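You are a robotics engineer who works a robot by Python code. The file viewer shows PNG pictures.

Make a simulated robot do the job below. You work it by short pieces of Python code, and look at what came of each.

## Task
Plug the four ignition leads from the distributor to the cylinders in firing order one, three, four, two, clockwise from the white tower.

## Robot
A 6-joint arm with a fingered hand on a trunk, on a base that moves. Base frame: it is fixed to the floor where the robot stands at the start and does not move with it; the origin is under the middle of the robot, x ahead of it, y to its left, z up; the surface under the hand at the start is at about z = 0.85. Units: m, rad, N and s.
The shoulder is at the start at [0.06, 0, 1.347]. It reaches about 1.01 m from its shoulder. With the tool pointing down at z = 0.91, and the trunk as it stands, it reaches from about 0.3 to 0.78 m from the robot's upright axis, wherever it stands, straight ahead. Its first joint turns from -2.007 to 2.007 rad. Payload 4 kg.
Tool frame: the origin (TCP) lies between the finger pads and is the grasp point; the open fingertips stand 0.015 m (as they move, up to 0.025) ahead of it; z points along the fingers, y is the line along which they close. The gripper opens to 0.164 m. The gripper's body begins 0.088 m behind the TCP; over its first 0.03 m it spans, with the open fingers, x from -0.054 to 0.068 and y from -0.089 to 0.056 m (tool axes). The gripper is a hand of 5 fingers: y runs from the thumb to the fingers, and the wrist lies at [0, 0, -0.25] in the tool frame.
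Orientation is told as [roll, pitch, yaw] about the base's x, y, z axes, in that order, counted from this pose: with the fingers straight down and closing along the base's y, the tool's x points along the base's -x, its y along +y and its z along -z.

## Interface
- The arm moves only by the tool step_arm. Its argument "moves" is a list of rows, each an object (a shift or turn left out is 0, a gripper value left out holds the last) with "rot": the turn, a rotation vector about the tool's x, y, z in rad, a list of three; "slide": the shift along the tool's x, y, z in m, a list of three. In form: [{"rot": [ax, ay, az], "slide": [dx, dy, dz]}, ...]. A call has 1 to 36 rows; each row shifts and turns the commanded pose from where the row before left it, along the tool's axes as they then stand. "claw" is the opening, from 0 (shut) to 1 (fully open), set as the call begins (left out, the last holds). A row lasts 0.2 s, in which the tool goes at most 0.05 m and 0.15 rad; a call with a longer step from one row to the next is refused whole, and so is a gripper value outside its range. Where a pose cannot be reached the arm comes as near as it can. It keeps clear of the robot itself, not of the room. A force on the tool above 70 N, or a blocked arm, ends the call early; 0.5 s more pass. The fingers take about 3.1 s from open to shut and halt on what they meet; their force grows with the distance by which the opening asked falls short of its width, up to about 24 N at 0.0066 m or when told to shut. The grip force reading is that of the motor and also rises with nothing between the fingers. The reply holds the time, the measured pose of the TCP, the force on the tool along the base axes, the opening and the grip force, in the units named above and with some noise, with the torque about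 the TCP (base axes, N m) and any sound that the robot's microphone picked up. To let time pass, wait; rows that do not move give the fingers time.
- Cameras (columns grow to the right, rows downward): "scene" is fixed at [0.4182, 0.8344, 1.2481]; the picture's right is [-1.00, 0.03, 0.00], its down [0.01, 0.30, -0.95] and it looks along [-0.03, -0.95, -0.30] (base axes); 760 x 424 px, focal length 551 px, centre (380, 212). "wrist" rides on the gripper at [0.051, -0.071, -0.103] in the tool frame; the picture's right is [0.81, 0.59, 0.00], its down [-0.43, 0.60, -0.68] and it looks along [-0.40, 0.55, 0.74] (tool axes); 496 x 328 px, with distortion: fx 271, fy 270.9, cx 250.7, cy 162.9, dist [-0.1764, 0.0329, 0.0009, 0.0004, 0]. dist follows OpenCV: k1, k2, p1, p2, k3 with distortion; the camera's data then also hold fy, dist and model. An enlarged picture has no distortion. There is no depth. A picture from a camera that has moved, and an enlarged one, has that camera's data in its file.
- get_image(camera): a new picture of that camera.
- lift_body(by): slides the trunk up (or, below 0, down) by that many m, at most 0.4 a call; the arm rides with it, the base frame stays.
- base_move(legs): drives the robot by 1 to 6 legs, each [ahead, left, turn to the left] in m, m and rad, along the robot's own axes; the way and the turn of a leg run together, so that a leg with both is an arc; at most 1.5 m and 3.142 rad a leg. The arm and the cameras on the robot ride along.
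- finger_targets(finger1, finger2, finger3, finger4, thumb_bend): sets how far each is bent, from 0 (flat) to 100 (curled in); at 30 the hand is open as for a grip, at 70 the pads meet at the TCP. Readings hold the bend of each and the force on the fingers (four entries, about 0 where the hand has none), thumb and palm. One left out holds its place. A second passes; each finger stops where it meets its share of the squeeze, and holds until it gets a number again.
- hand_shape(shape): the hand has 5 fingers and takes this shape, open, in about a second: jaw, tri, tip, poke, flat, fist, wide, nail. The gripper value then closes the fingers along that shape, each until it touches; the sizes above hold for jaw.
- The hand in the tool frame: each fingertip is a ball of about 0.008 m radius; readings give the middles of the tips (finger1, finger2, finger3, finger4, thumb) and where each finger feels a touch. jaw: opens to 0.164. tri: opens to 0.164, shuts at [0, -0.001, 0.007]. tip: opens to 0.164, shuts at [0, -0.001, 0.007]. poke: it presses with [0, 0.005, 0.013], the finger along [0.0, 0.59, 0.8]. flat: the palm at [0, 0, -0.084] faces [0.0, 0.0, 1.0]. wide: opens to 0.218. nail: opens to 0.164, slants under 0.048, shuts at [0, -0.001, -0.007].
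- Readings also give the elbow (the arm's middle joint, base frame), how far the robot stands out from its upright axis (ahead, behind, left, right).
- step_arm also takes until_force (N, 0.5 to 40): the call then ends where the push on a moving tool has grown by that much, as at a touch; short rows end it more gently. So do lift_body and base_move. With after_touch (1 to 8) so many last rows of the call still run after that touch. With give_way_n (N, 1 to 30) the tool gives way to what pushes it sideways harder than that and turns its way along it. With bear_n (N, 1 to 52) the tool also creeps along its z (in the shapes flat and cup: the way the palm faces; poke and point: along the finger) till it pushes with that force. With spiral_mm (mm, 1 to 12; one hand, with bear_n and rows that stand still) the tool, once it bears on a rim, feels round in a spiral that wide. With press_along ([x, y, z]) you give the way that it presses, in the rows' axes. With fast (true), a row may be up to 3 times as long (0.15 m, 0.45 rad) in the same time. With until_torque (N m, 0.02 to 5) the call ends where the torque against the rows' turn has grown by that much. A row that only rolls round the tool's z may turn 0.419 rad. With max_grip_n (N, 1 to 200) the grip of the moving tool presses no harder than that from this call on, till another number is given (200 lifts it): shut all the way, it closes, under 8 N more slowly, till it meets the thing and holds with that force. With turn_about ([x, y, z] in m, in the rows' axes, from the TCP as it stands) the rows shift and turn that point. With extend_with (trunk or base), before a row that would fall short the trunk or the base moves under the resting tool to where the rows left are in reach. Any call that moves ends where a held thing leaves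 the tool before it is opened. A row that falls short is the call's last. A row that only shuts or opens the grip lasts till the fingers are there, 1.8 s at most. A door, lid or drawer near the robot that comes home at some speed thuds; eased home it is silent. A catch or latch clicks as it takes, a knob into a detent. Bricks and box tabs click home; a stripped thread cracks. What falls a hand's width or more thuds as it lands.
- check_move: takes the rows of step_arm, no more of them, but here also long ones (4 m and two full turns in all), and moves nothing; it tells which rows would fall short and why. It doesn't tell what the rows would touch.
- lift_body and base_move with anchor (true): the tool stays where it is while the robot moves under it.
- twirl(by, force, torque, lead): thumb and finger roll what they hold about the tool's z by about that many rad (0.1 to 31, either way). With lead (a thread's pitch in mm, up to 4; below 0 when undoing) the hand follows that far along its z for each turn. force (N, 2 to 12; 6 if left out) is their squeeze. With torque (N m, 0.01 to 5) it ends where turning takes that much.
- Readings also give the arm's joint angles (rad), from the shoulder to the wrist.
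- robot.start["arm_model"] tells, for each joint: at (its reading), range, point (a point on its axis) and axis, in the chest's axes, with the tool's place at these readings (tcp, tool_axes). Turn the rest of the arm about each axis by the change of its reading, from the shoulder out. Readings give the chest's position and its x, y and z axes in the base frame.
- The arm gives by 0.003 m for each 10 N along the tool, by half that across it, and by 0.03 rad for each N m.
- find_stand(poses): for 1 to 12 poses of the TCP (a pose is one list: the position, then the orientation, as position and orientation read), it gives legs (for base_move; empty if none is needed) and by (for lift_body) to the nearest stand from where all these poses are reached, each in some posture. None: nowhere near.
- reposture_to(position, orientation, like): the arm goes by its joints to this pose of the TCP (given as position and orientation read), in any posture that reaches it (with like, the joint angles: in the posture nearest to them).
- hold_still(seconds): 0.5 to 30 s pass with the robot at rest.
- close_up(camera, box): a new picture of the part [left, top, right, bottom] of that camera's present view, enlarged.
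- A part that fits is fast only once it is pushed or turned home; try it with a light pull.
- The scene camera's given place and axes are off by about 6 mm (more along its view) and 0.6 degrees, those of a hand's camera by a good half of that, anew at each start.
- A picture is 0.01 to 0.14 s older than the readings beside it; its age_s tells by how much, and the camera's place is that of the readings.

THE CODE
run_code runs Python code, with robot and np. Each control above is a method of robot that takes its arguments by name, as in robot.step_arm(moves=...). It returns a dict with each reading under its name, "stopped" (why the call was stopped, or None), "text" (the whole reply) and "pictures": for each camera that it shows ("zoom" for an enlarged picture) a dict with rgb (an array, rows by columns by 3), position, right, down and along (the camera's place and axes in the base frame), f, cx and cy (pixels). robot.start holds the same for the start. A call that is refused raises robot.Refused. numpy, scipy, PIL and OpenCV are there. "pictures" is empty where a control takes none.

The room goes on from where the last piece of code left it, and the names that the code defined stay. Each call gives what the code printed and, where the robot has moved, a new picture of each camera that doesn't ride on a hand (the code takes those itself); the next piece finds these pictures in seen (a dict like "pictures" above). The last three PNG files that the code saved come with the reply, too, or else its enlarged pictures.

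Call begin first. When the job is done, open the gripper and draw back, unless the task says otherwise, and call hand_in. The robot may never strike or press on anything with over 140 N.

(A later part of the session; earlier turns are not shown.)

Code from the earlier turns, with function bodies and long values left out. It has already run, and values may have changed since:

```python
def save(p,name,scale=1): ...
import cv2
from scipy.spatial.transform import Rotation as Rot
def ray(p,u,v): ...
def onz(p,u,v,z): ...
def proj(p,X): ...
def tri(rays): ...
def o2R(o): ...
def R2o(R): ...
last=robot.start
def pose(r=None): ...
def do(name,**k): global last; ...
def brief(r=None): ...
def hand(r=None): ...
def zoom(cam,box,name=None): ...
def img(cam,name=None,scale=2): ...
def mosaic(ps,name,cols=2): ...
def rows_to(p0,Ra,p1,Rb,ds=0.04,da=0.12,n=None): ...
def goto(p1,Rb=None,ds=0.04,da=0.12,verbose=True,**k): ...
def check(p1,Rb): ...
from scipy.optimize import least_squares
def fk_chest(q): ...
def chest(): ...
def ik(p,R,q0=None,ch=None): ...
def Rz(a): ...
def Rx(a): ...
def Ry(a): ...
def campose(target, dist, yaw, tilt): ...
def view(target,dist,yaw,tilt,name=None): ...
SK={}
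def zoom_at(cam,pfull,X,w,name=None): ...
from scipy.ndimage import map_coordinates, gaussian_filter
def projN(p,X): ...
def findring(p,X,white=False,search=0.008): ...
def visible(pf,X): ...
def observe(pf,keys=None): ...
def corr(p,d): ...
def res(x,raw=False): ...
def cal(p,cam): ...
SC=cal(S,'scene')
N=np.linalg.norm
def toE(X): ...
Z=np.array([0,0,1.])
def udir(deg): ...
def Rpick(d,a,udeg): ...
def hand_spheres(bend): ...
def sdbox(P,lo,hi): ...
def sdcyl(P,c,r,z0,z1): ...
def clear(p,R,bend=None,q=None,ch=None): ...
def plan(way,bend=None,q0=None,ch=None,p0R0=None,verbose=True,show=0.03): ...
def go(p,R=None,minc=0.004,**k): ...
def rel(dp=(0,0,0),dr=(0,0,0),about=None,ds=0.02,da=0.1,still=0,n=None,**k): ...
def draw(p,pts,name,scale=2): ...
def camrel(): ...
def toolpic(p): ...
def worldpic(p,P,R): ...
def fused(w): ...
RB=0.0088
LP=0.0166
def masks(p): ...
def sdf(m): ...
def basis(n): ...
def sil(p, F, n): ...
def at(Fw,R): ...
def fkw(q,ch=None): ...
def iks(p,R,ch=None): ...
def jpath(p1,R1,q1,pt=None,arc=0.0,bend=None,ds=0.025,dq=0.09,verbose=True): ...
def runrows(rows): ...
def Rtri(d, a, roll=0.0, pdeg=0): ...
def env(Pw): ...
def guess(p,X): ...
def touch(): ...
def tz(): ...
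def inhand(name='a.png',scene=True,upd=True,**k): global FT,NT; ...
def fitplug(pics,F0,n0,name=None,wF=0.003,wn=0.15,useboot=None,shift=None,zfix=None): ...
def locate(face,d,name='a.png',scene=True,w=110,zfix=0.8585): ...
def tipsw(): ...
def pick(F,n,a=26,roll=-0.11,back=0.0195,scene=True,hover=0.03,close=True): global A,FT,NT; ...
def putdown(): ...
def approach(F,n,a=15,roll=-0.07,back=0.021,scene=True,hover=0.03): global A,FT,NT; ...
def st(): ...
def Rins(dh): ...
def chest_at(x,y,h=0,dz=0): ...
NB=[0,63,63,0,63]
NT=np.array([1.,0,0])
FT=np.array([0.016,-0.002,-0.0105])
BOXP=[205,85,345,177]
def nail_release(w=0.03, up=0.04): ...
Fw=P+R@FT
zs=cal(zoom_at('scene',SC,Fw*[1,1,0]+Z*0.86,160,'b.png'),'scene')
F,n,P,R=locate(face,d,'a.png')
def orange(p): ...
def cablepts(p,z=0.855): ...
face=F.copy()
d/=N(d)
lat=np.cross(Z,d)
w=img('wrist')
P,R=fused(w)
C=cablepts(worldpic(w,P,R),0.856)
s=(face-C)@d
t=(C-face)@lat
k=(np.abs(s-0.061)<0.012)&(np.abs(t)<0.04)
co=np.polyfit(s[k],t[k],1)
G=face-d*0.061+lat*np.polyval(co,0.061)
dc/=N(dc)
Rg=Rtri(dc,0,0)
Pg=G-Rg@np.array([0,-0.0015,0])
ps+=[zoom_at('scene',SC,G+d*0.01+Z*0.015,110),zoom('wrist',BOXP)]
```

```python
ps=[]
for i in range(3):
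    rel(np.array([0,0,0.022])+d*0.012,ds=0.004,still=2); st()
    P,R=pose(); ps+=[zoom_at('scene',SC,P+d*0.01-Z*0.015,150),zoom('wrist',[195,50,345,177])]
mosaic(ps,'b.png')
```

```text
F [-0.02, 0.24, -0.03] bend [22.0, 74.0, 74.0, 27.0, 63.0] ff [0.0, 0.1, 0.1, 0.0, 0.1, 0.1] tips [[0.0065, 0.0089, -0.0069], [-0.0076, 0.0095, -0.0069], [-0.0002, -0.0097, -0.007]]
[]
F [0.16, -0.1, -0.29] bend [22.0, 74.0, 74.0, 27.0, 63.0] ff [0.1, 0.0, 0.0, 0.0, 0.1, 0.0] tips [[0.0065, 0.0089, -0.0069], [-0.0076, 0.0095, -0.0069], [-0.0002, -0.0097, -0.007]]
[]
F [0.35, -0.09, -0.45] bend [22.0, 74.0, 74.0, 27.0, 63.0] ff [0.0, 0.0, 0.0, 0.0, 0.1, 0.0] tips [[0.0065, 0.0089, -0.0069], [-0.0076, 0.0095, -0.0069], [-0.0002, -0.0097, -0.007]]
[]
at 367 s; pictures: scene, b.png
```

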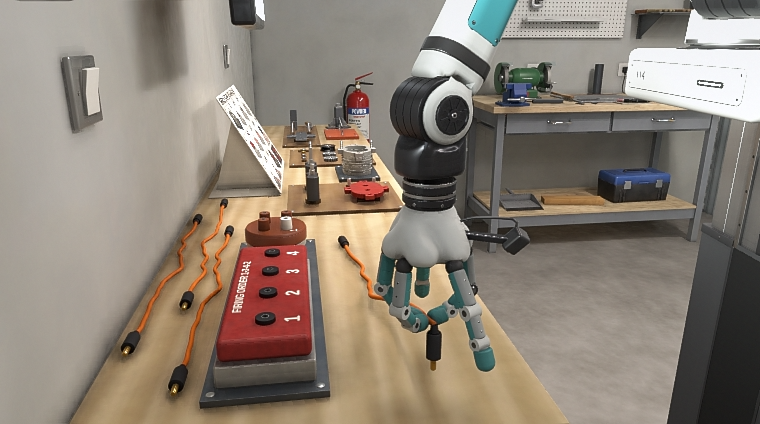

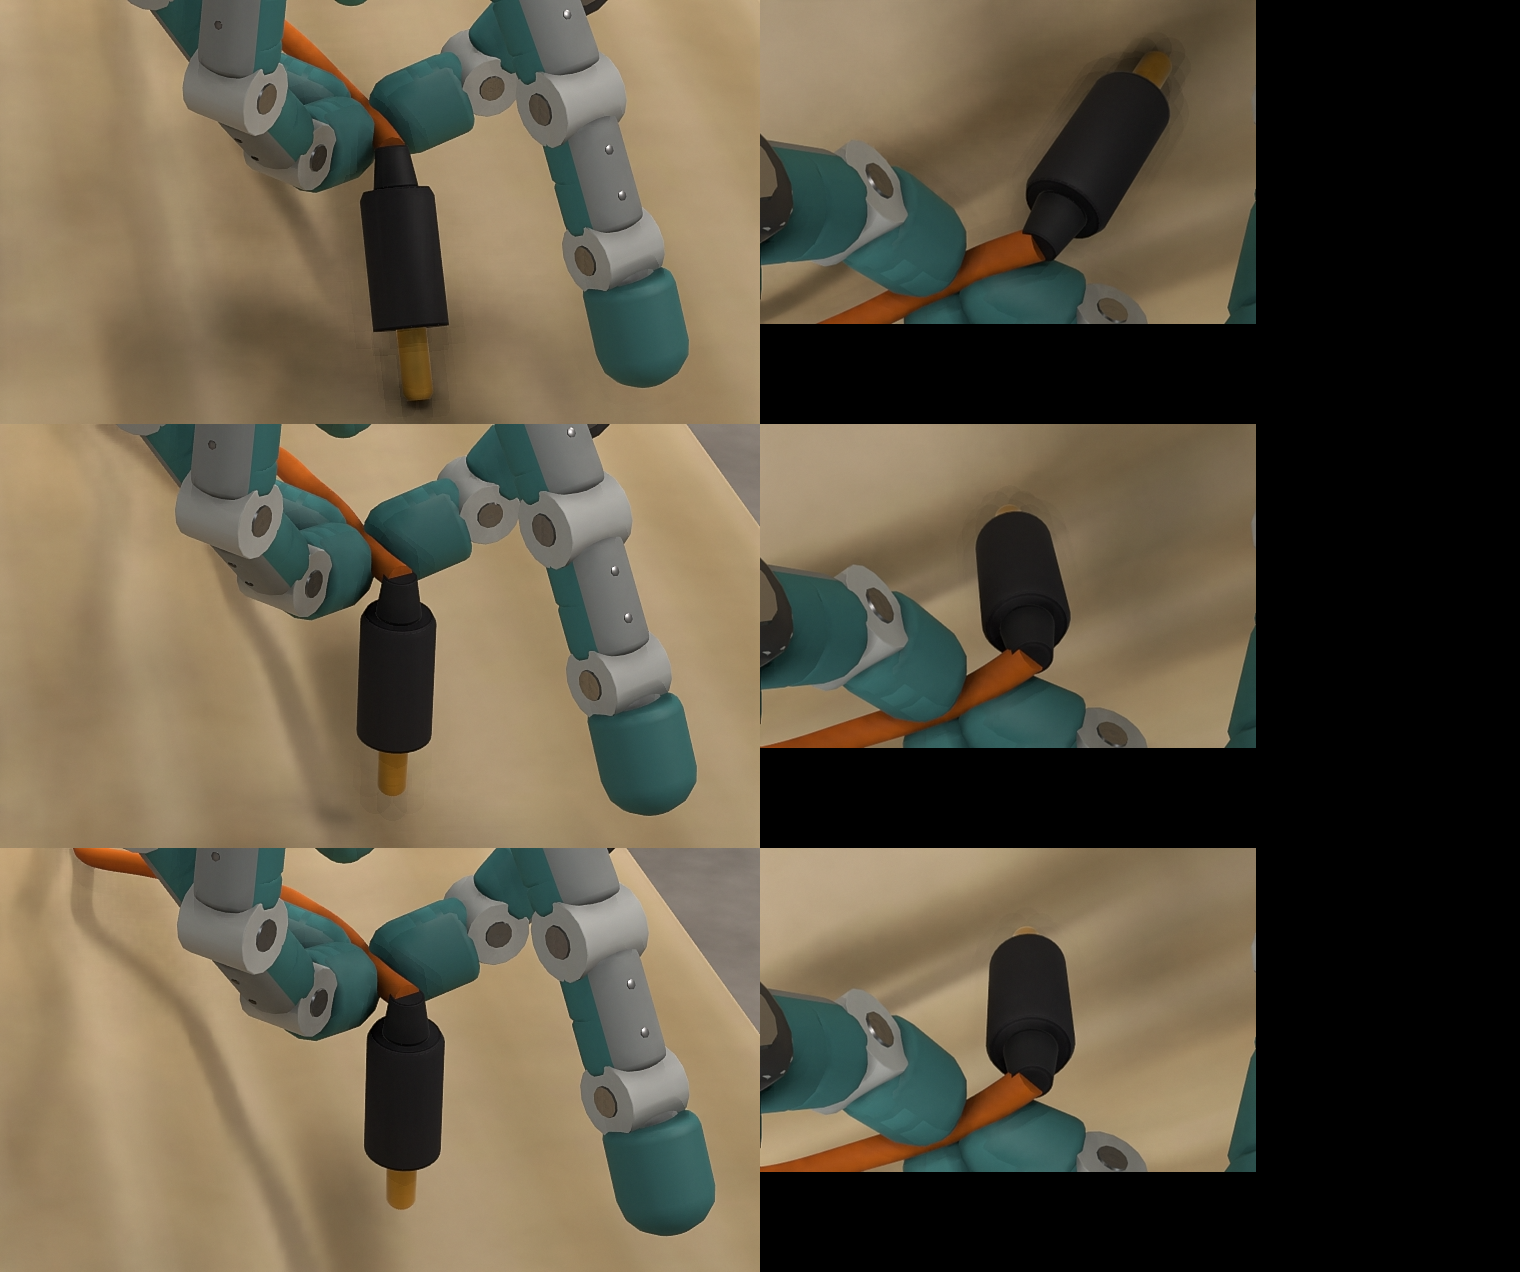

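```python
HT=np.array([0.018,0,0.036])   # face of hanging plug in tool frame
def hang(name='a.png',sock=None,n0=None,wn=0.1,scene=True,upd=True):
    global HT
    wf=img('wrist'); P,R=fused(wf); F0=P+R@HT
    zw=zoom_at('wrist',worldpic(wf,P,R),F0+Z*0.008,130); P,R=fused(zw); pics=[worldpic(zw,P,R)]
    if scene: pics.append(cal(zoom_at('scene',SC,F0,126),'scene'))
    n0=-Z if n0 is None else n0
    F,n,info=fitplug(pics[::-1],F0,n0,name,wn=wn,wF=0.006,shift=[0.0002,0.0006] if scene else [1e-5])
    print('face',F,'n',n,'tool',R.T@(F-P),info['used'],info['rms'],info['shift'],'' if sock is None else ('off',(F+n*LP-SK[sock])*1e3))
    if upd: HT=R.T@(F-P)
    return F,n,P,R,info,pics
h=hang('a.png')
P,R=h[2],h[3]
tgt=SK['c1']+Z*(LP+0.02)-R@HT
plan([([P[0],P[1],tgt[2]],R),(tgt,R),(tgt-Z*0.036,R)],bend=[25,66,66,25,66])
```

```text
face [0.3298 0.2578 0.8891] n [-0.0055  0.0448 -0.999 ] tool [ 0.0054 -0.0093  0.0445] [(13, 40), (0, 15)] 0.115 [ 0.      0.     -0.0001  0.0004] 
[0.34  0.255 1.007] q [-0.49  0.79  1.75  0.    0.61  0.24] margin 0.81 err 0.0 min|q6| 0.53 {}
[0.546 0.217 1.007] q [-0.31  1.24  0.85  0.    1.05  0.06] margin 0.36 err 0.0 min|q6| 0.64 {}
[0.546 0.217 0.971] q [-0.31  1.31  0.81  0.    1.02  0.06] margin 0.38 err 0.0 min|q6| 1.02 {}
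at 368 s; pictures: a.png
```

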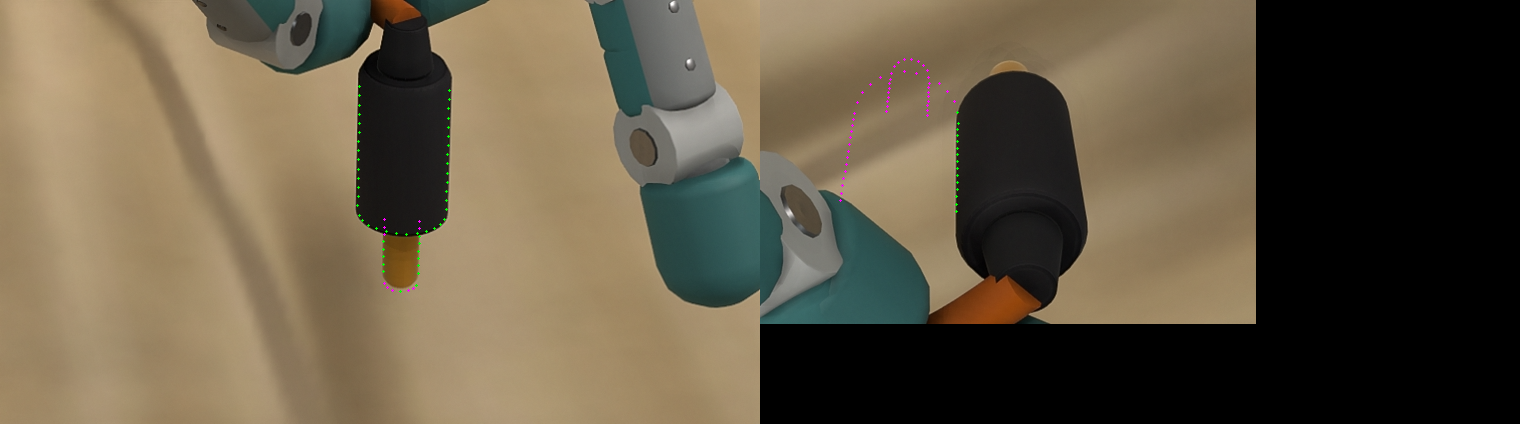

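```python
import inspect
def fitplug(pics,F0,n0,name=None,wF=0.003,wn=0.15,useboot=None,shift=None,zfix=None,fine=False):
    data=[]; m=len(pics); shift=shift or [1e-5]+[0.0008]*(m-1)
    for p in pics:
        g,dk,t=masks(p); data.append((p,sdf(g),sdf(dk),sdf(t)))
    a,b=basis(n0)
    def unpack(x):
        n=n0+a*x[3]+b*x[4]; return F0+x[:3]*0.01,n/N(n)
    def samp(I,uv): return map_coordinates(I,[uv[:,1],uv[:,0]],order=1,mode='nearest')
    def Fj(x,F,j): return F+0.01*(x[5+2*j]*pics[j]['right']+x[6+2*j]*pics[j]['down'])
    x=np.zeros(5+4*m)
    for it,th in enumerate([0.006,0.004,0.002,0.001,0.0007,0.0005]):
        if fine and it<2: continue
        F,n=unpack(x); sel=[]
        for j,(p,g,dk,t) in enumerate(data):
            pin,boot=sil(p,Fj(x,F,j),n); k=p['f']/((F-p['position'])@p['along']); Hh,Ww=g.shape; ss=[]
            for pts,I in((pin,g),(boot,dk)):
                uv=projN(p,pts); ok=(uv[:,0]>2)&(uv[:,0]<Ww-3)&(uv[:,1]>2)&(uv[:,1]<Hh-3)&(samp(t,uv)>k*0.0008)&(np.abs(samp(I,uv))<k*th)
                if I is dk: ok&=samp(g,uv)>k*0.0005
                if I is dk and (it==0 or (useboot is not None and not useboot[j])): ok&=False
                if I is g:
                    v=p['position']-F; hh=-(v@n); D=N(v+hh*n)
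                    if hh>0: ok&=((pts-F)@n>hh*RB/D+0.0005)
                ss.append(ok)
            sel.append((ss,k))
        def f(x):
            F,n=unpack(x);o=[]
            for j,((p,g,dk,t),(ss,k)) in enumerate(zip(data,sel)):
                pin,boot=sil(p,Fj(x,F,j),n); e=x[5+2*m+2*j:][:2]*0.01
                o+=[(samp(g,projN(p,pin))[ss[0]]/k-e[0])/0.0002,(samp(dk,projN(p,boot))[ss[1]]/k-e[1])/0.0002]
            if zfix is not None: o.append([(F[2]-zfix)/0.0005,n[2]/0.05])
            return np.concatenate(o+[x[:3]*0.01/wF,x[3:5]/(wn if it else 0.02),x[5:5+2*m]*0.01/np.repeat(shift,2),x[5+2*m:]*0.01/0.0002])
        s=least_squares(f,x,loss='soft_l1',f_scale=1.0 if it>1 else 5.0); x=s.x
    F,n=unpack(x); ims=[]
    for j,((p,g,dk,t),(ss,k)) in enumerate(zip(data,sel)):
        im=np.asarray(p['rgb']).astype(np.uint8).copy()
        for pts,ok in zip(sil(p,Fj(x,F,j),n),ss):
            for uv,o in zip(projN(p,pts),ok): cv2.circle(im,(int(round(uv[0])),int(round(uv[1]))),1,(0,255,0) if o else (255,0,255),-1)
        ims.append(im)
    if name: mosaic(ims,name)
    return F,n,dict(used=[(int(ss[0].sum()),int(ss[1].sum())) for ss,k in sel],rms=round(float(np.sqrt(np.mean(s.fun**2)))*0.2,3),ims=ims,shift=x[5:5+2*m]*0.01,bias=x[5+2*m:]*10,Fj=[Fj(x,F,j) for j in range(m)])
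def coarse(pics,F0,n,rad=0.014,step=0.001):
    # chamfer search for the face position with fixed direction n
    g1=np.arange(-rad,rad+1e-9,step); G=np.stack(np.meshgrid(g1,g1,g1,indexing='ij'),-1).reshape(-1,3); tot=(N(G,axis=1)/rad)**2*0.03
    for p in pics:
        g,dk,t=masks(p); k=p['f']/((F0-p['position'])@p['along']); pin,boot=sil(p,F0,n)
        v=p['position']-F0; hh=-(v@n); D=N(v+hh*n)
        if hh>0: pin=pin[(pin-F0)@n>hh*RB/D+0.0005]
        for pts,m in((pin,g),(boot[::2].tolist()+boot[1::4].tolist(),dk)):
            pts=np.array(pts)
            if len(pts)<3: continue
            I=sdf(m)/k; ctr=F0+n*((pts-F0)@n)[:,None]; out=pts-ctr; out/=np.maximum(N(out,axis=1,keepdims=True),1e-6)
            def sm(X):
                uv=projN(p,X[None]+G[:,None]); return map_coordinates(I,[uv[...,1],uv[...,0]],order=0,mode='nearest')
            c=np.minimum(np.abs(sm(pts)),0.002)/0.002+(sm(pts-out*0.0015)>0)*1.0
            tot=tot+c.mean(1)*min(1,len(pts)/12)
    return F0+G[tot.argmin()]
def hang(name='a.png',sock=None,n0=None,wn=0.1,scene=True,upd=True,rad=0.012):
    global HT
    wf=img('wrist'); P,R=fused(wf); F0=P+R@HT
    zw=zoom_at('wrist',worldpic(wf,P,R),F0+Z*0.008,130); P,R=fused(zw); pics=[worldpic(zw,P,R)]
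    if scene: pics.append(cal(zoom_at('scene',SC,F0,126),'scene'))
    n0=-Z if n0 is None else n0
    F0=coarse(pics,F0,n0,rad)
    F,n,info=fitplug(pics[::-1],F0,n0,name,wn=wn,wF=0.006,shift=[0.0002,0.0006] if scene else [1e-5],fine=True)
    print('face',F,'n',n,'tool',R.T@(F-P),info['used'],info['rms'],info['shift']*1e3,'' if sock is None else ('tip off mm',np.round((F+n*LP-SK[sock])*1e3,1)))
    if upd: HT=R.T@(F-P)
    return F,n,P,R,info,pics
HT=np.array([0.018,0,0.036])
h=hang('a.png')
P,R=h[2],h[3]
tgt=SK['c1']+Z*(LP+0.02)-R@HT
go([P[0],P[1]-0.01,tgt[2]],R,ds=0.01); go(tgt,R,ds=0.01); do('hold_still',seconds=2)
h=hang('b.png','c1'); do('hold_still',seconds=0.6); h=hang('c.png','c1')
```

```text
face [0.3323 0.2752 0.8997] n [-0.0076  0.0392 -0.9992] tool [ 0.0216 -0.0026  0.0339] [(10, 36), (0, 40)] 0.068 [-0.0237 -0.0152  0.0427 -0.2775] 
t 369.5 stop None pos [0.3387, 0.2433, 0.9969] ori [0.003, 0.002, -1.324] F [-0.4, 0.0, -0.6] w 0.0037 gf 17.9 q [-0.471, 0.801, 0.0, 1.761, 0.003, 0.576, 0.216]
   err 0.0022 0.0028
t 374.5 stop None pos [0.5442, 0.2011, 0.9969] ori [0.001, 0.002, -1.324] F [-0.3, -0.6, -1.3] w 0.0037 gf 17.8 q [-0.286, 1.23, 0.0, 0.89, 0.003, 1.018, 0.035]
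   err 0.002 0.0011
face [0.5359 0.2197 0.9658] n [-0.0008 -0.0173 -0.9999] tool [ 0.0198 -0.0035  0.0307] [(0, 25), (0, 40)] 0.102 [0.0526 0.0156 0.2415 0.5542] ('tip off mm', array([ 0.5, -0.3, 23.3]))
face [0.5359 0.2202 0.9625] n [ 0.0005 -0.0064 -1.    ] tool [ 0.0202 -0.0035  0.0339] [(0, 30), (0, 40)] 0.087 [0.0625 0.0201 0.2804 0.857 ] ('tip off mm', array([ 0.5,  0.3, 20.1]))
at 381 s; pictures: scene, a.png, b.png, c.png
```

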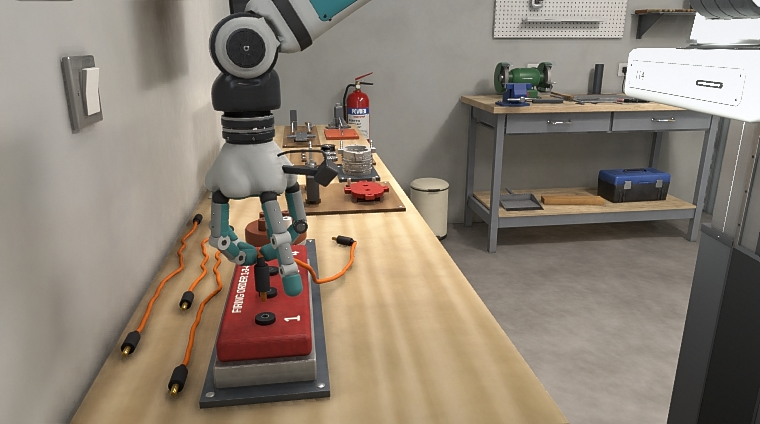

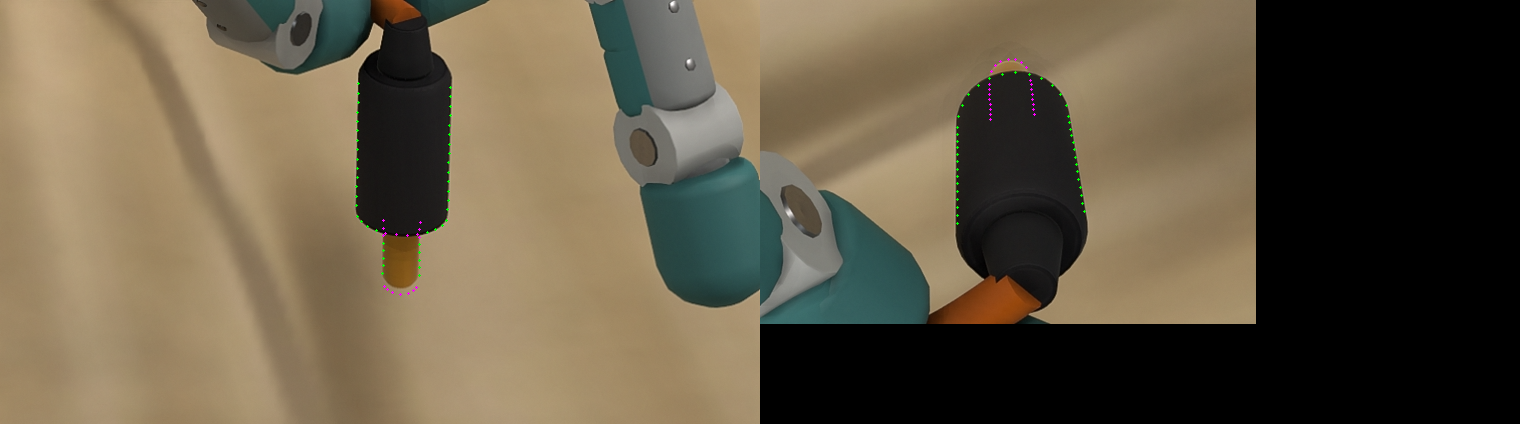

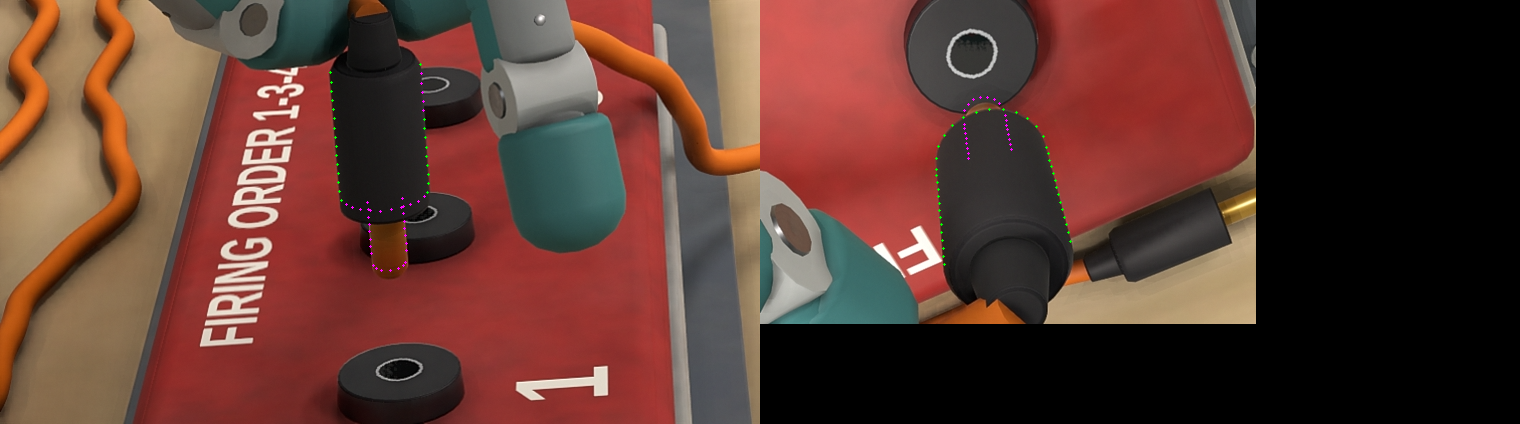

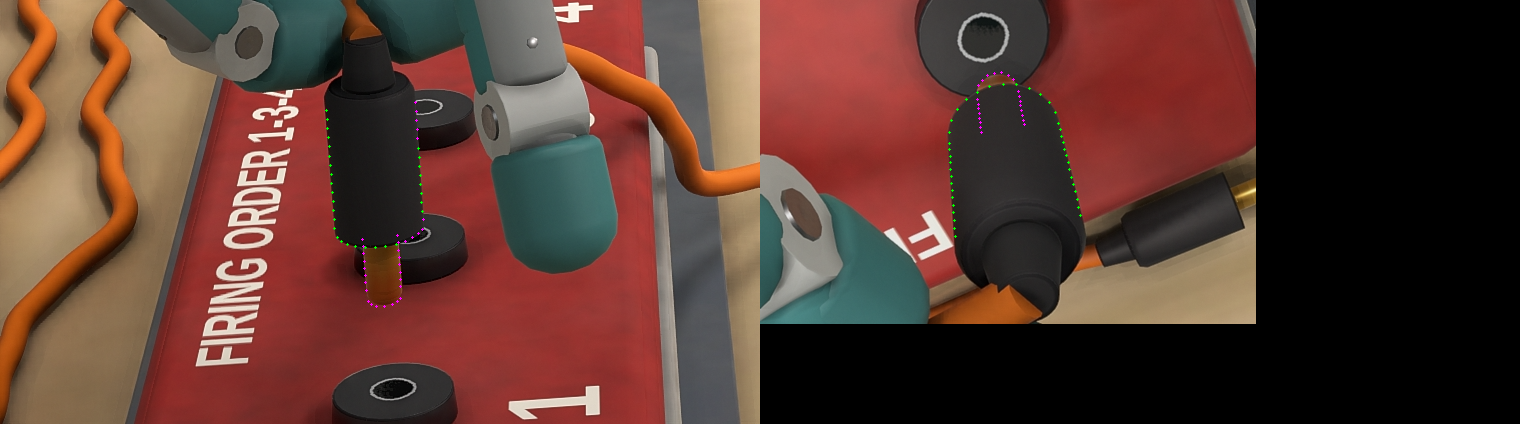

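```python
GH=[32]
def masks(p):
    im=np.asarray(p['rgb']).astype(np.uint8); hsv=cv2.cvtColor(cv2.GaussianBlur(im,(3,3),0.6),cv2.COLOR_RGB2HSV_FULL).astype(float)
    H=hsv[...,0]*360/256;Sa=hsv[...,1]/255;V=hsv[...,2]
    gold=((H>GH[0])&(H<60)&(Sa>0.62)&(V>35)).astype(np.uint8)
    gold=cv2.morphologyEx(gold,cv2.MORPH_OPEN,np.ones((2,2),np.uint8))
    gold=cv2.morphologyEx(gold,cv2.MORPH_CLOSE,cv2.getStructuringElement(cv2.MORPH_ELLIPSE,(15,15)))
    teal=((H>150)&(H<200)&(Sa>0.28)).astype(np.uint8); teal=cv2.morphologyEx(teal,cv2.MORPH_OPEN,np.ones((3,3),np.uint8))
    f=im.astype(float)
    dark=((V<85)&(np.abs(f[...,0]-f[...,2])<14)&(teal==0)).astype(np.uint8); dark=cv2.morphologyEx(dark,cv2.MORPH_CLOSE,np.ones((3,3),np.uint8)); dark=cv2.morphologyEx(dark,cv2.MORPH_OPEN,np.ones((3,3),np.uint8))
    return gold,dark,teal
def anchor(p,k,search=0.003):
    c0=projN(p,SK[k]); H,W=p['rgb'].shape[:2]
    if not(25<c0[0]<W-25 and 25<c0[1]<H-25): return p,None
    c,s=findring(p,SK[k],k=='t1',search)
    if s<5: return p,None
    dist=(SK[k]-p['position'])@p['along']; e=(c-c0)/p['f']*dist
    q=dict(p); q['position']=p['position']-e[0]*p['right']-e[1]*p['down']
    return q,np.round(e*1e3,2)
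def hang(name='a.png',sock=None,n0=None,wn=0.03,scene=True,upd=True,rad=0.01):
    global HT
    GH[0]=16
    wf=img('wrist'); P,R=fused(wf); F0=P+R@HT
    ctr=F0+Z*0.008 if sock is None else 0.5*(F0+Z*0.025)+0.5*np.r_[F0[:2],max(SK[sock][2]-0.01,F0[2]-0.05)]
    zw=zoom_at('wrist',worldpic(wf,P,R),ctr,150); P,R=fused(zw); pics=[worldpic(zw,P,R)]
    if scene: pics.append(cal(zoom_at('scene',SC,F0,126),'scene'))
    an=[]
    if sock:
        for i in range(len(pics)): pics[i],e=anchor(pics[i],sock,0.003 if i==0 else 0.001); an.append(e)
    n0=-Z if n0 is None else n0
    F0=coarse(pics,F0,n0,rad)
    F,n,info=fitplug(pics[::-1],F0,n0,name,wn=wn,wF=0.006,shift=[0.0002,0.0003 if sock and an[0] is not None else 0.0006] if scene else [1e-5],fine=True)
    GH[0]=32
    print('face',F,'n',n,'tool',R.T@(F-P),info['used'],info['rms'],np.round(info['shift']*1e3,1),'' if sock is None else ('tip off mm',np.round((F+n*LP-SK[sock])*1e3,1),an))
    if upd: HT=R.T@(F-P)
    return F,n,P,R,info,pics
h=hang('a.png','c1'); e=h[0]+h[1]*LP-SK['c1']
rel([-e[0],-e[1],-e[2]+0.004],ds=0.003); do('hold_still',seconds=1)
h=hang('b.png','c1')
```

```text
face [0.5357 0.221  0.9631] n [-0.0101 -0.0056 -0.9999] tool [ 0.021  -0.0035  0.0333] [(19, 26), (0, 38)] 0.102 [ 0.  -0.   0.1  0. ] ('tip off mm', array([ 0.1,  1.1, 20.7]), [array([-0.53,  0.95]), array([ 0.12, -0.06])])
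face [0.5355 0.219  0.9457] n [-0.0057 -0.0137 -0.9999] tool [ 0.0214 -0.0026  0.0344] [(19, 29), (0, 33)] 0.1 [-0.1 -0.1 -0.  -0.4] ('tip off mm', array([ 0. , -1. ,  3.2]), [array([-1.53,  1.05]), array([ 0.1 , -0.06])])
at 384 s; pictures: scene, a.png, b.png
```

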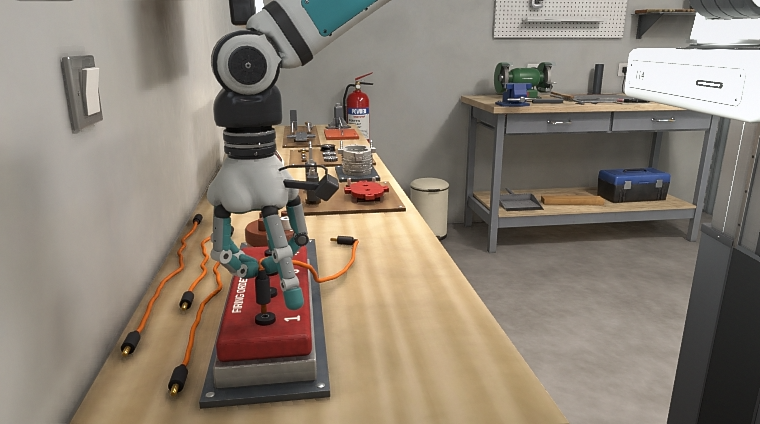

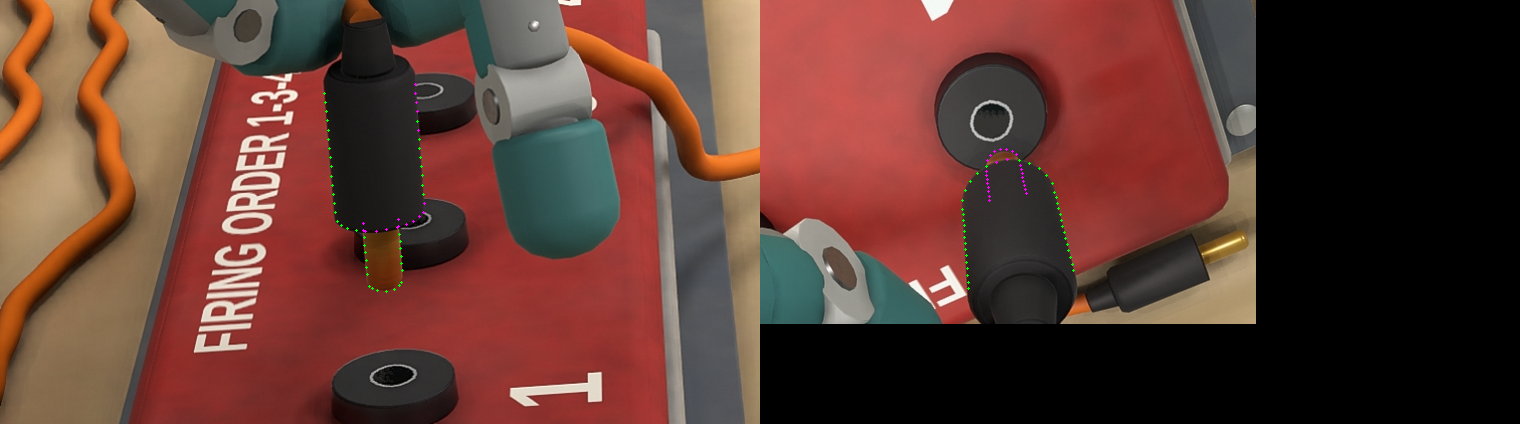

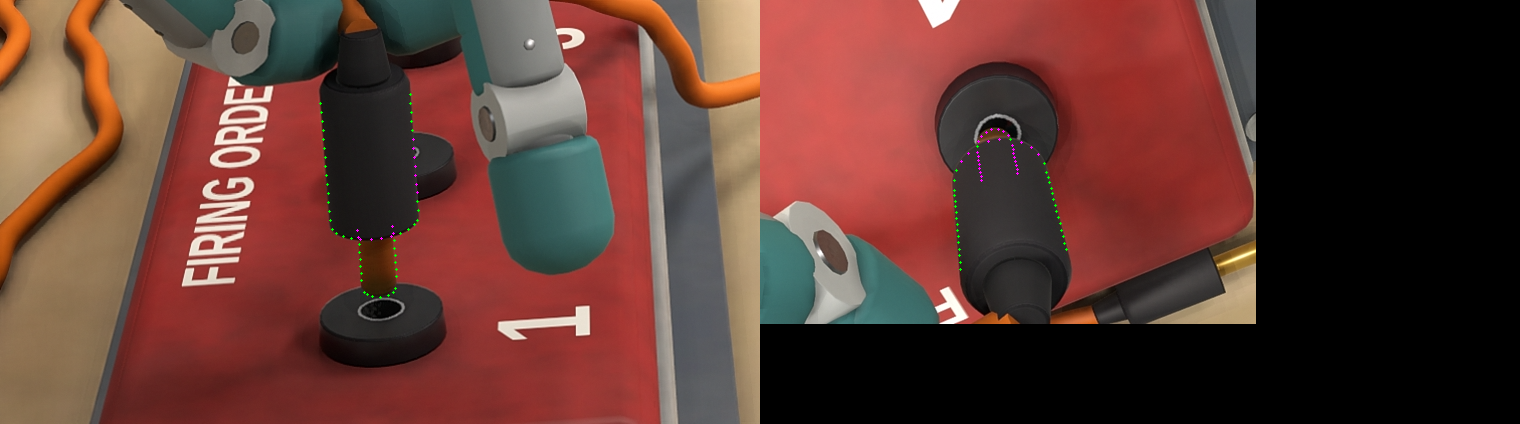

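```python
rel([0,0.0006,0],still=2)
ps=[]
for i in range(6):
    r=rel([0,0,-0.004],ds=0.002,still=2); r=do('hold_still',seconds=0.5); print(last['position'],r['mean force'],[l for l in r['text'].split('\n') if 'sound' in l or 'hear' in l])
    ps.append(np.array(zoom_at('scene',SC,SK['c1']+Z*0.022,150)['rgb'])[:,190:570])
    if r['mean force'][2]>3: break
mosaic(ps,'a.png',3)
```

```text
[0.5438, 0.1993, 0.9746] [0.09, 0.18, -0.27] []
[0.5428, 0.1995, 0.9723] [-0.53, 0.2, 1.45] []
[0.5431, 0.1983, 0.968] [0.08, -0.09, 3.01] []
at 389 s; pictures: scene, a.png
```

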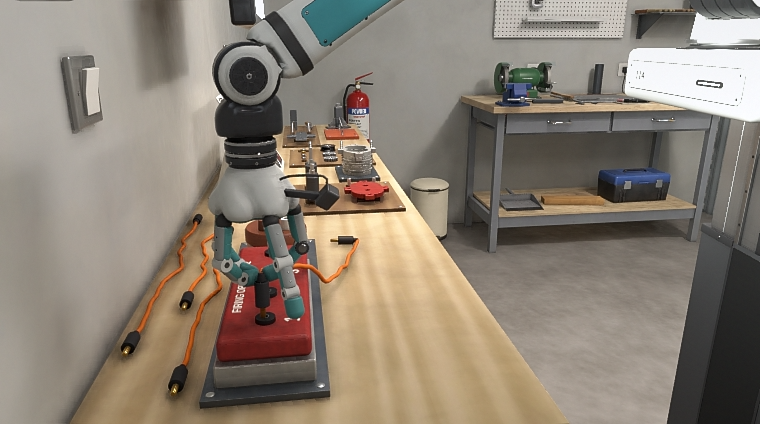

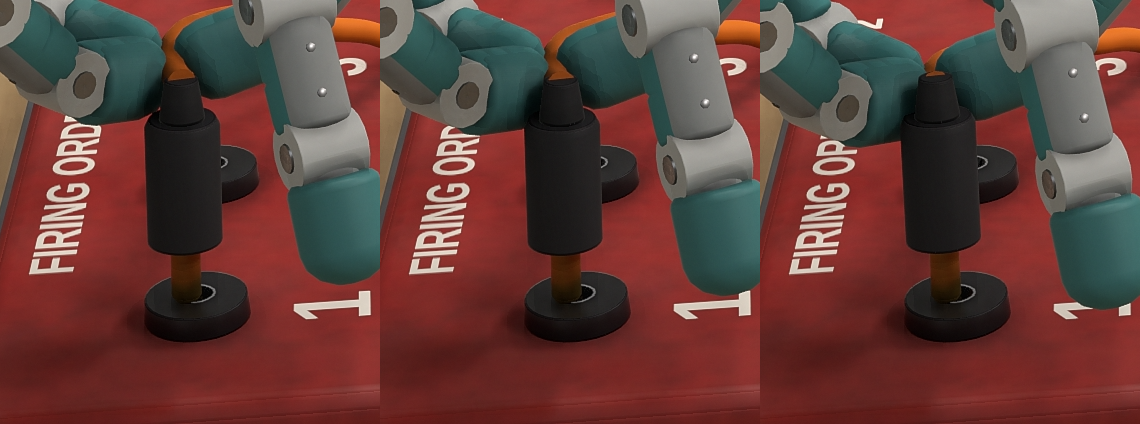

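```python
rel([0,0,0.011],ds=0.002,still=2); brief()
ps=[]
for i in range(8):
    do('hold_still',seconds=0.5+0.07*(i%3))
    ps.append(np.array(zoom_at('scene',SC,SK['c1']+Z*0.022,150)['rgb'])[:,190:570])
mosaic(ps,'a.png',4)
h=hang('b.png','c1')
```

```text
t 390.6 stop None pos [0.543, 0.2018, 0.9768] ori [0.001, 0.0, -1.324] F [-0.5, -0.6, -0.6] w 0.0038 gf 18.3 q [-0.286, 1.265, 0.0, 0.878, 0.002, 0.995, 0.035]
face [0.5366 0.2202 0.9476] n [-0.0111 -0.004  -0.9999] tool [ 0.02   -0.0015  0.0302] [(19, 29), (0, 34)] 0.071 [-0. -0.  0. -0.] ('tip off mm', array([1. , 0.4, 5.2]), [array([-0.42,  0.37]), array([ 0.12, -0.06])])
at 396 s; pictures: scene, a.png, b.png
```

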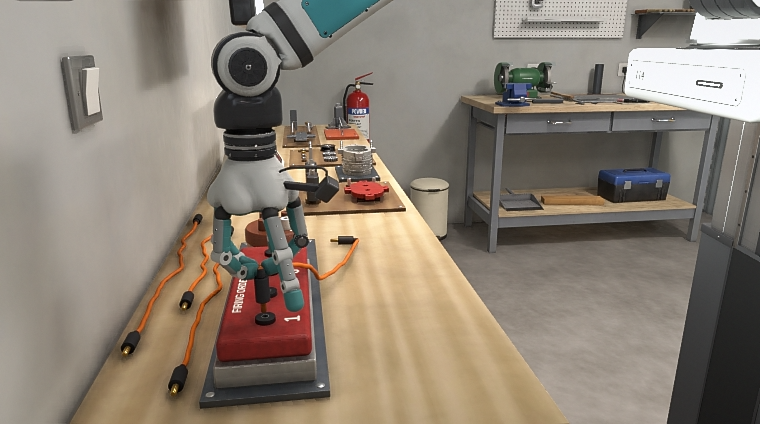

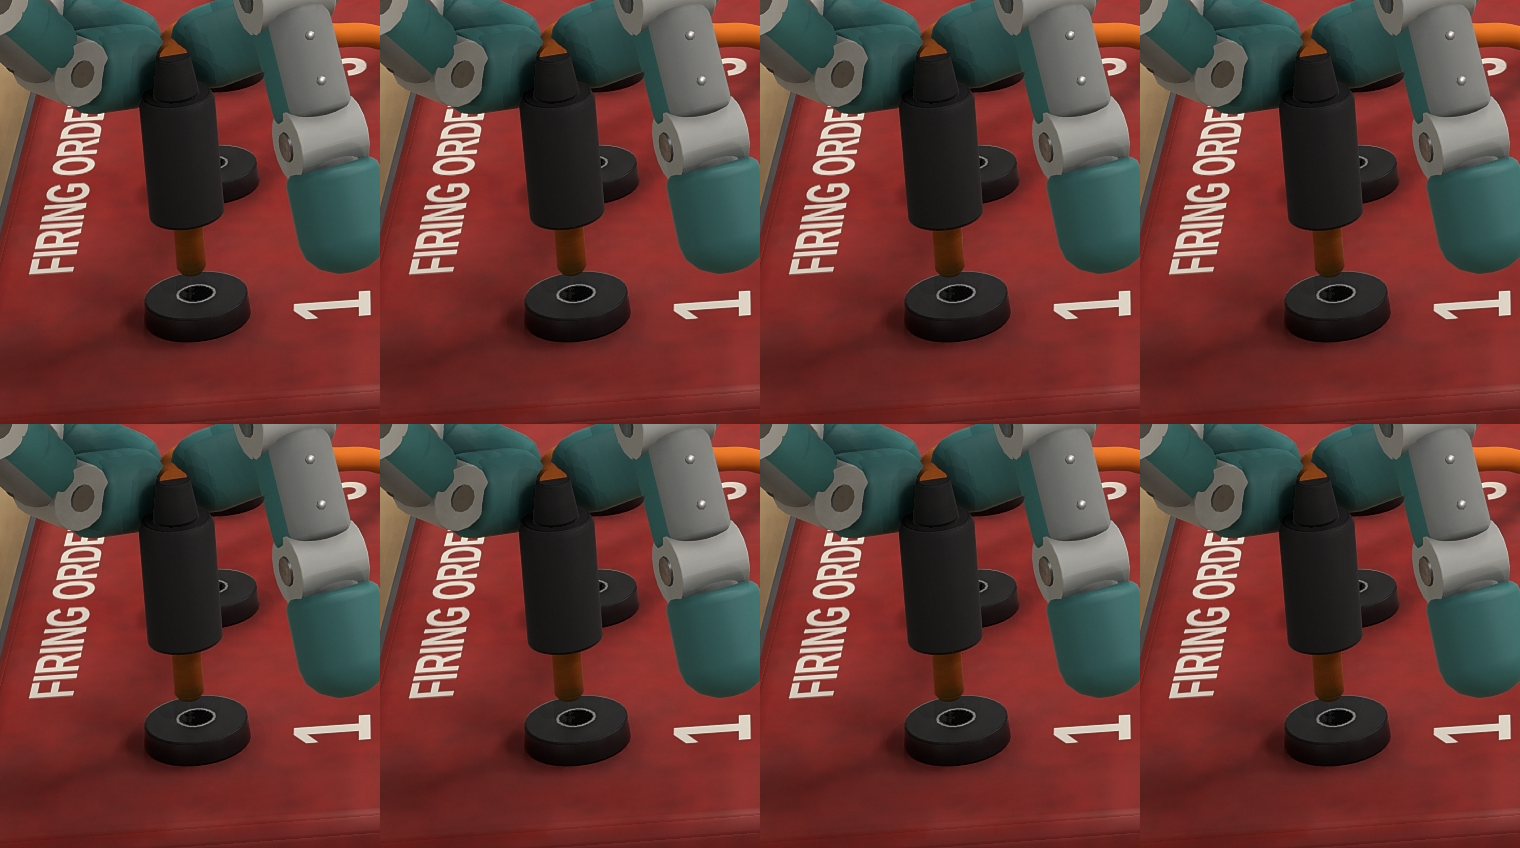

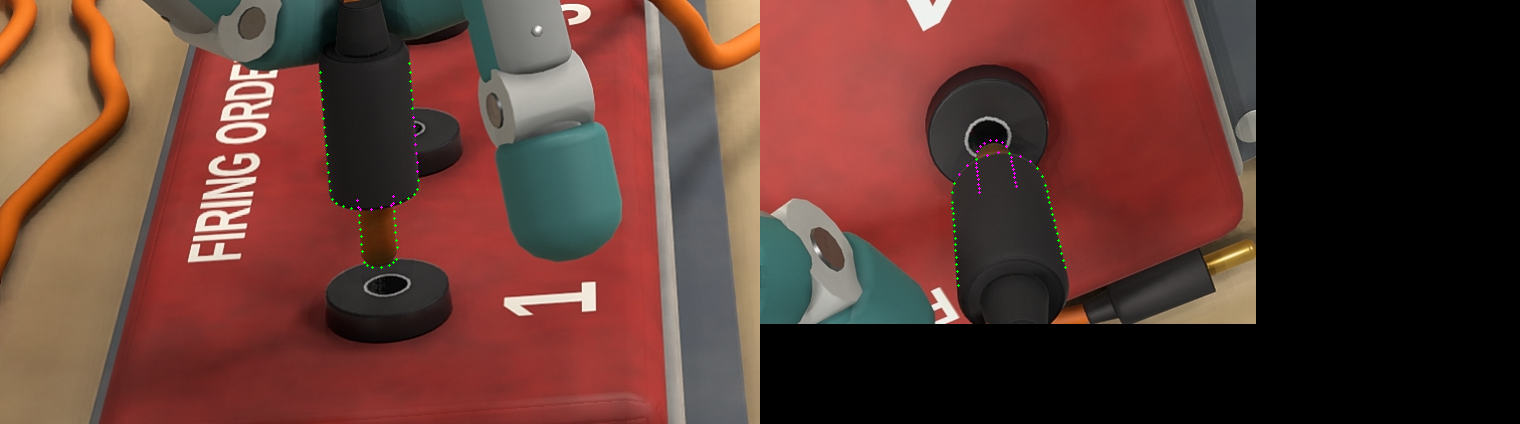

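```python
rel([-0.001,-0.0004,-0.002],ds=0.0005); do('hold_still',seconds=2)
h=hang('b.png','c1'); e=h[0]+h[1]*LP-SK['c1']
ps=[]
rel([-e[0]*0.8,-e[1]*0.8,-e[2]+0.001],ds=0.0004); do('hold_still',seconds=1.5)
ps.append(np.array(zoom_at('scene',SC,SK['c1']+Z*0.022,150)['rgb'])[:,190:570])
for i in range(7):
    r=rel([0,0,-0.003],ds=0.0005,still=2); r=do('hold_still',seconds=0.5); print(last['position'],r['mean force'],[l for l in r['text'].split('\n') if 'sound' in l or 'hear' in l])
    ps.append(np.array(zoom_at('scene',SC,SK['c1']+Z*0.022,150)['rgb'])[:,190:570])
    if r['mean force'][2]>1.2: break
mosaic(ps,'a.png',4)
```

```text
face [0.5358 0.2195 0.9461] n [-0.011  -0.0085 -0.9999] tool [ 0.0209 -0.0006  0.0295] [(19, 29), (0, 33)] 0.075 [-0.  -0.   0.  -0.1] ('tip off mm', array([ 0.2, -0.5,  3.7]), [array([-1.78, -0.  ]), array([ 0.1 , -0.06])])
[0.5428, 0.1989, 0.9706] [0.05, -0.24, -0.48] []
[0.5415, 0.2016, 0.9672] [-0.13, 0.31, 0.55] []
[0.5406, 0.2007, 0.9657] [0.38, -0.21, 2.02] []
at 410 s; pictures: scene, b.png, a.png
```

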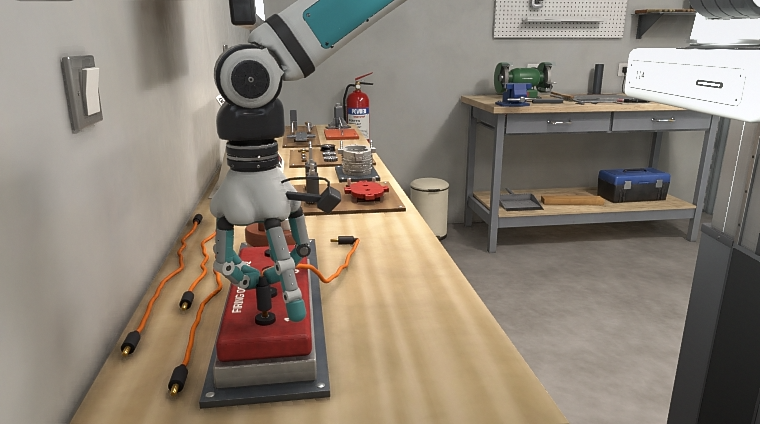

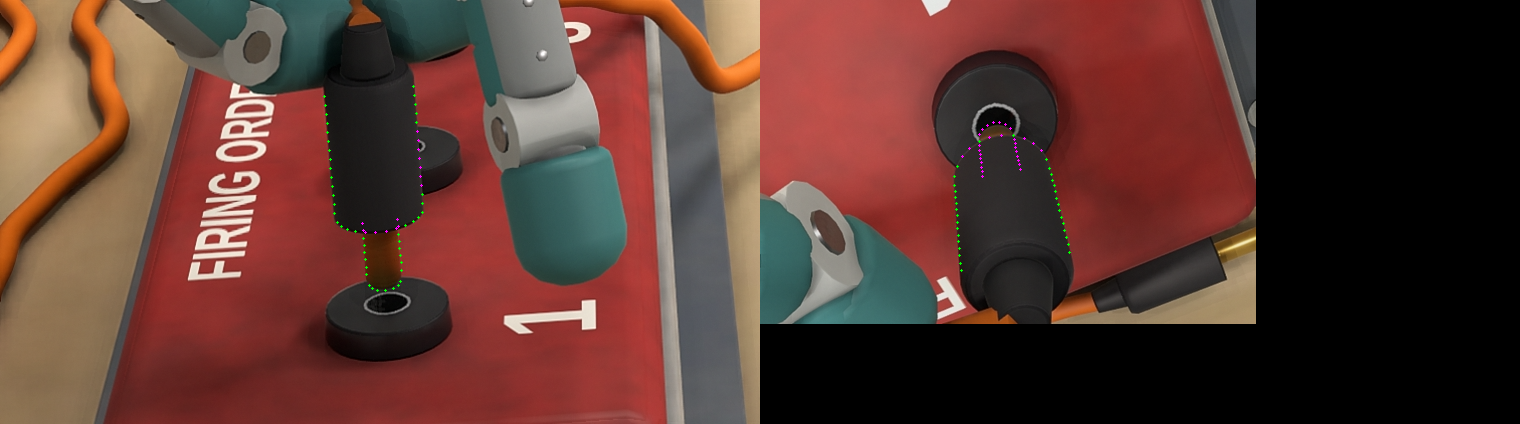

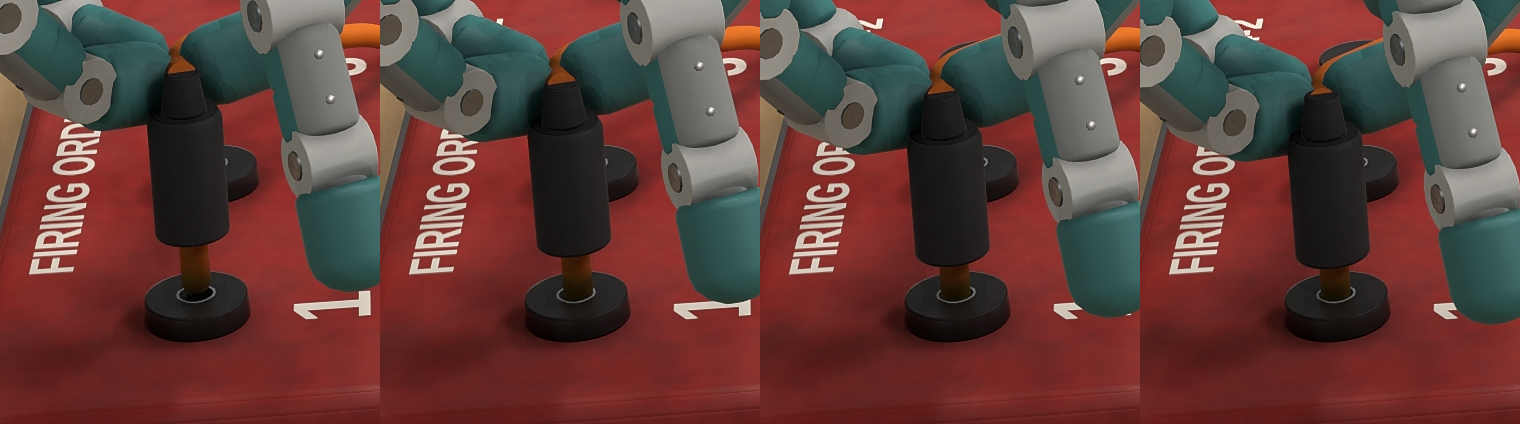

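```python
def extra(r):
    keys=('clock','position','orientation','ft_force','mean force','torque','gripper_width','grasp_force','shape','bend','finger forces','fingertips','touch','joint','elbow','trunk','robot x','stands','chest')
    return [l for l in r['text'].split('\n') if not l.startswith(keys)]
def snap(k,w=150,dz=0.022): return np.array(zoom_at('scene',SC,SK[k]+Z*dz,w)['rgb'])[:,190:570]
ps=[]
for i in range(4):
    r0=rel([0,0,-0.002],ds=0.0005,still=2); r=do('hold_still',seconds=0.5); print(last['position'],r['mean force'],r['finger forces'],extra(r0),extra(r))
    ps.append(snap('c1'))
    if r['mean force'][2]>8: break
mosaic(ps,'a.png',4); zoom('wrist',[195,50,345,177],'b.png'); None
```

```text
[0.543, 0.2002, 0.9638] [0.21, 0.17, 2.47] [0.1, 0.0, 0.1, 0.0, 0.1, 0.1] [] []
[0.5407, 0.2003, 0.9603] [-0.22, 0.04, 3.3] [0.0, 0.3, 0.0, 0.0, 0.0, 0.1] [] []
[0.5425, 0.1996, 0.9602] [0.09, 0.02, 4.45] [0.0, 1.0, 0.0, 0.0, 0.1, 0.0] [] []
[0.5426, 0.202, 0.9598] [0.56, -0.4, 4.7] [0.0, 2.4, 0.1, 0.0, 0.0, 0.1] [] []
at 417 s; pictures: scene, a.png, b.png
```

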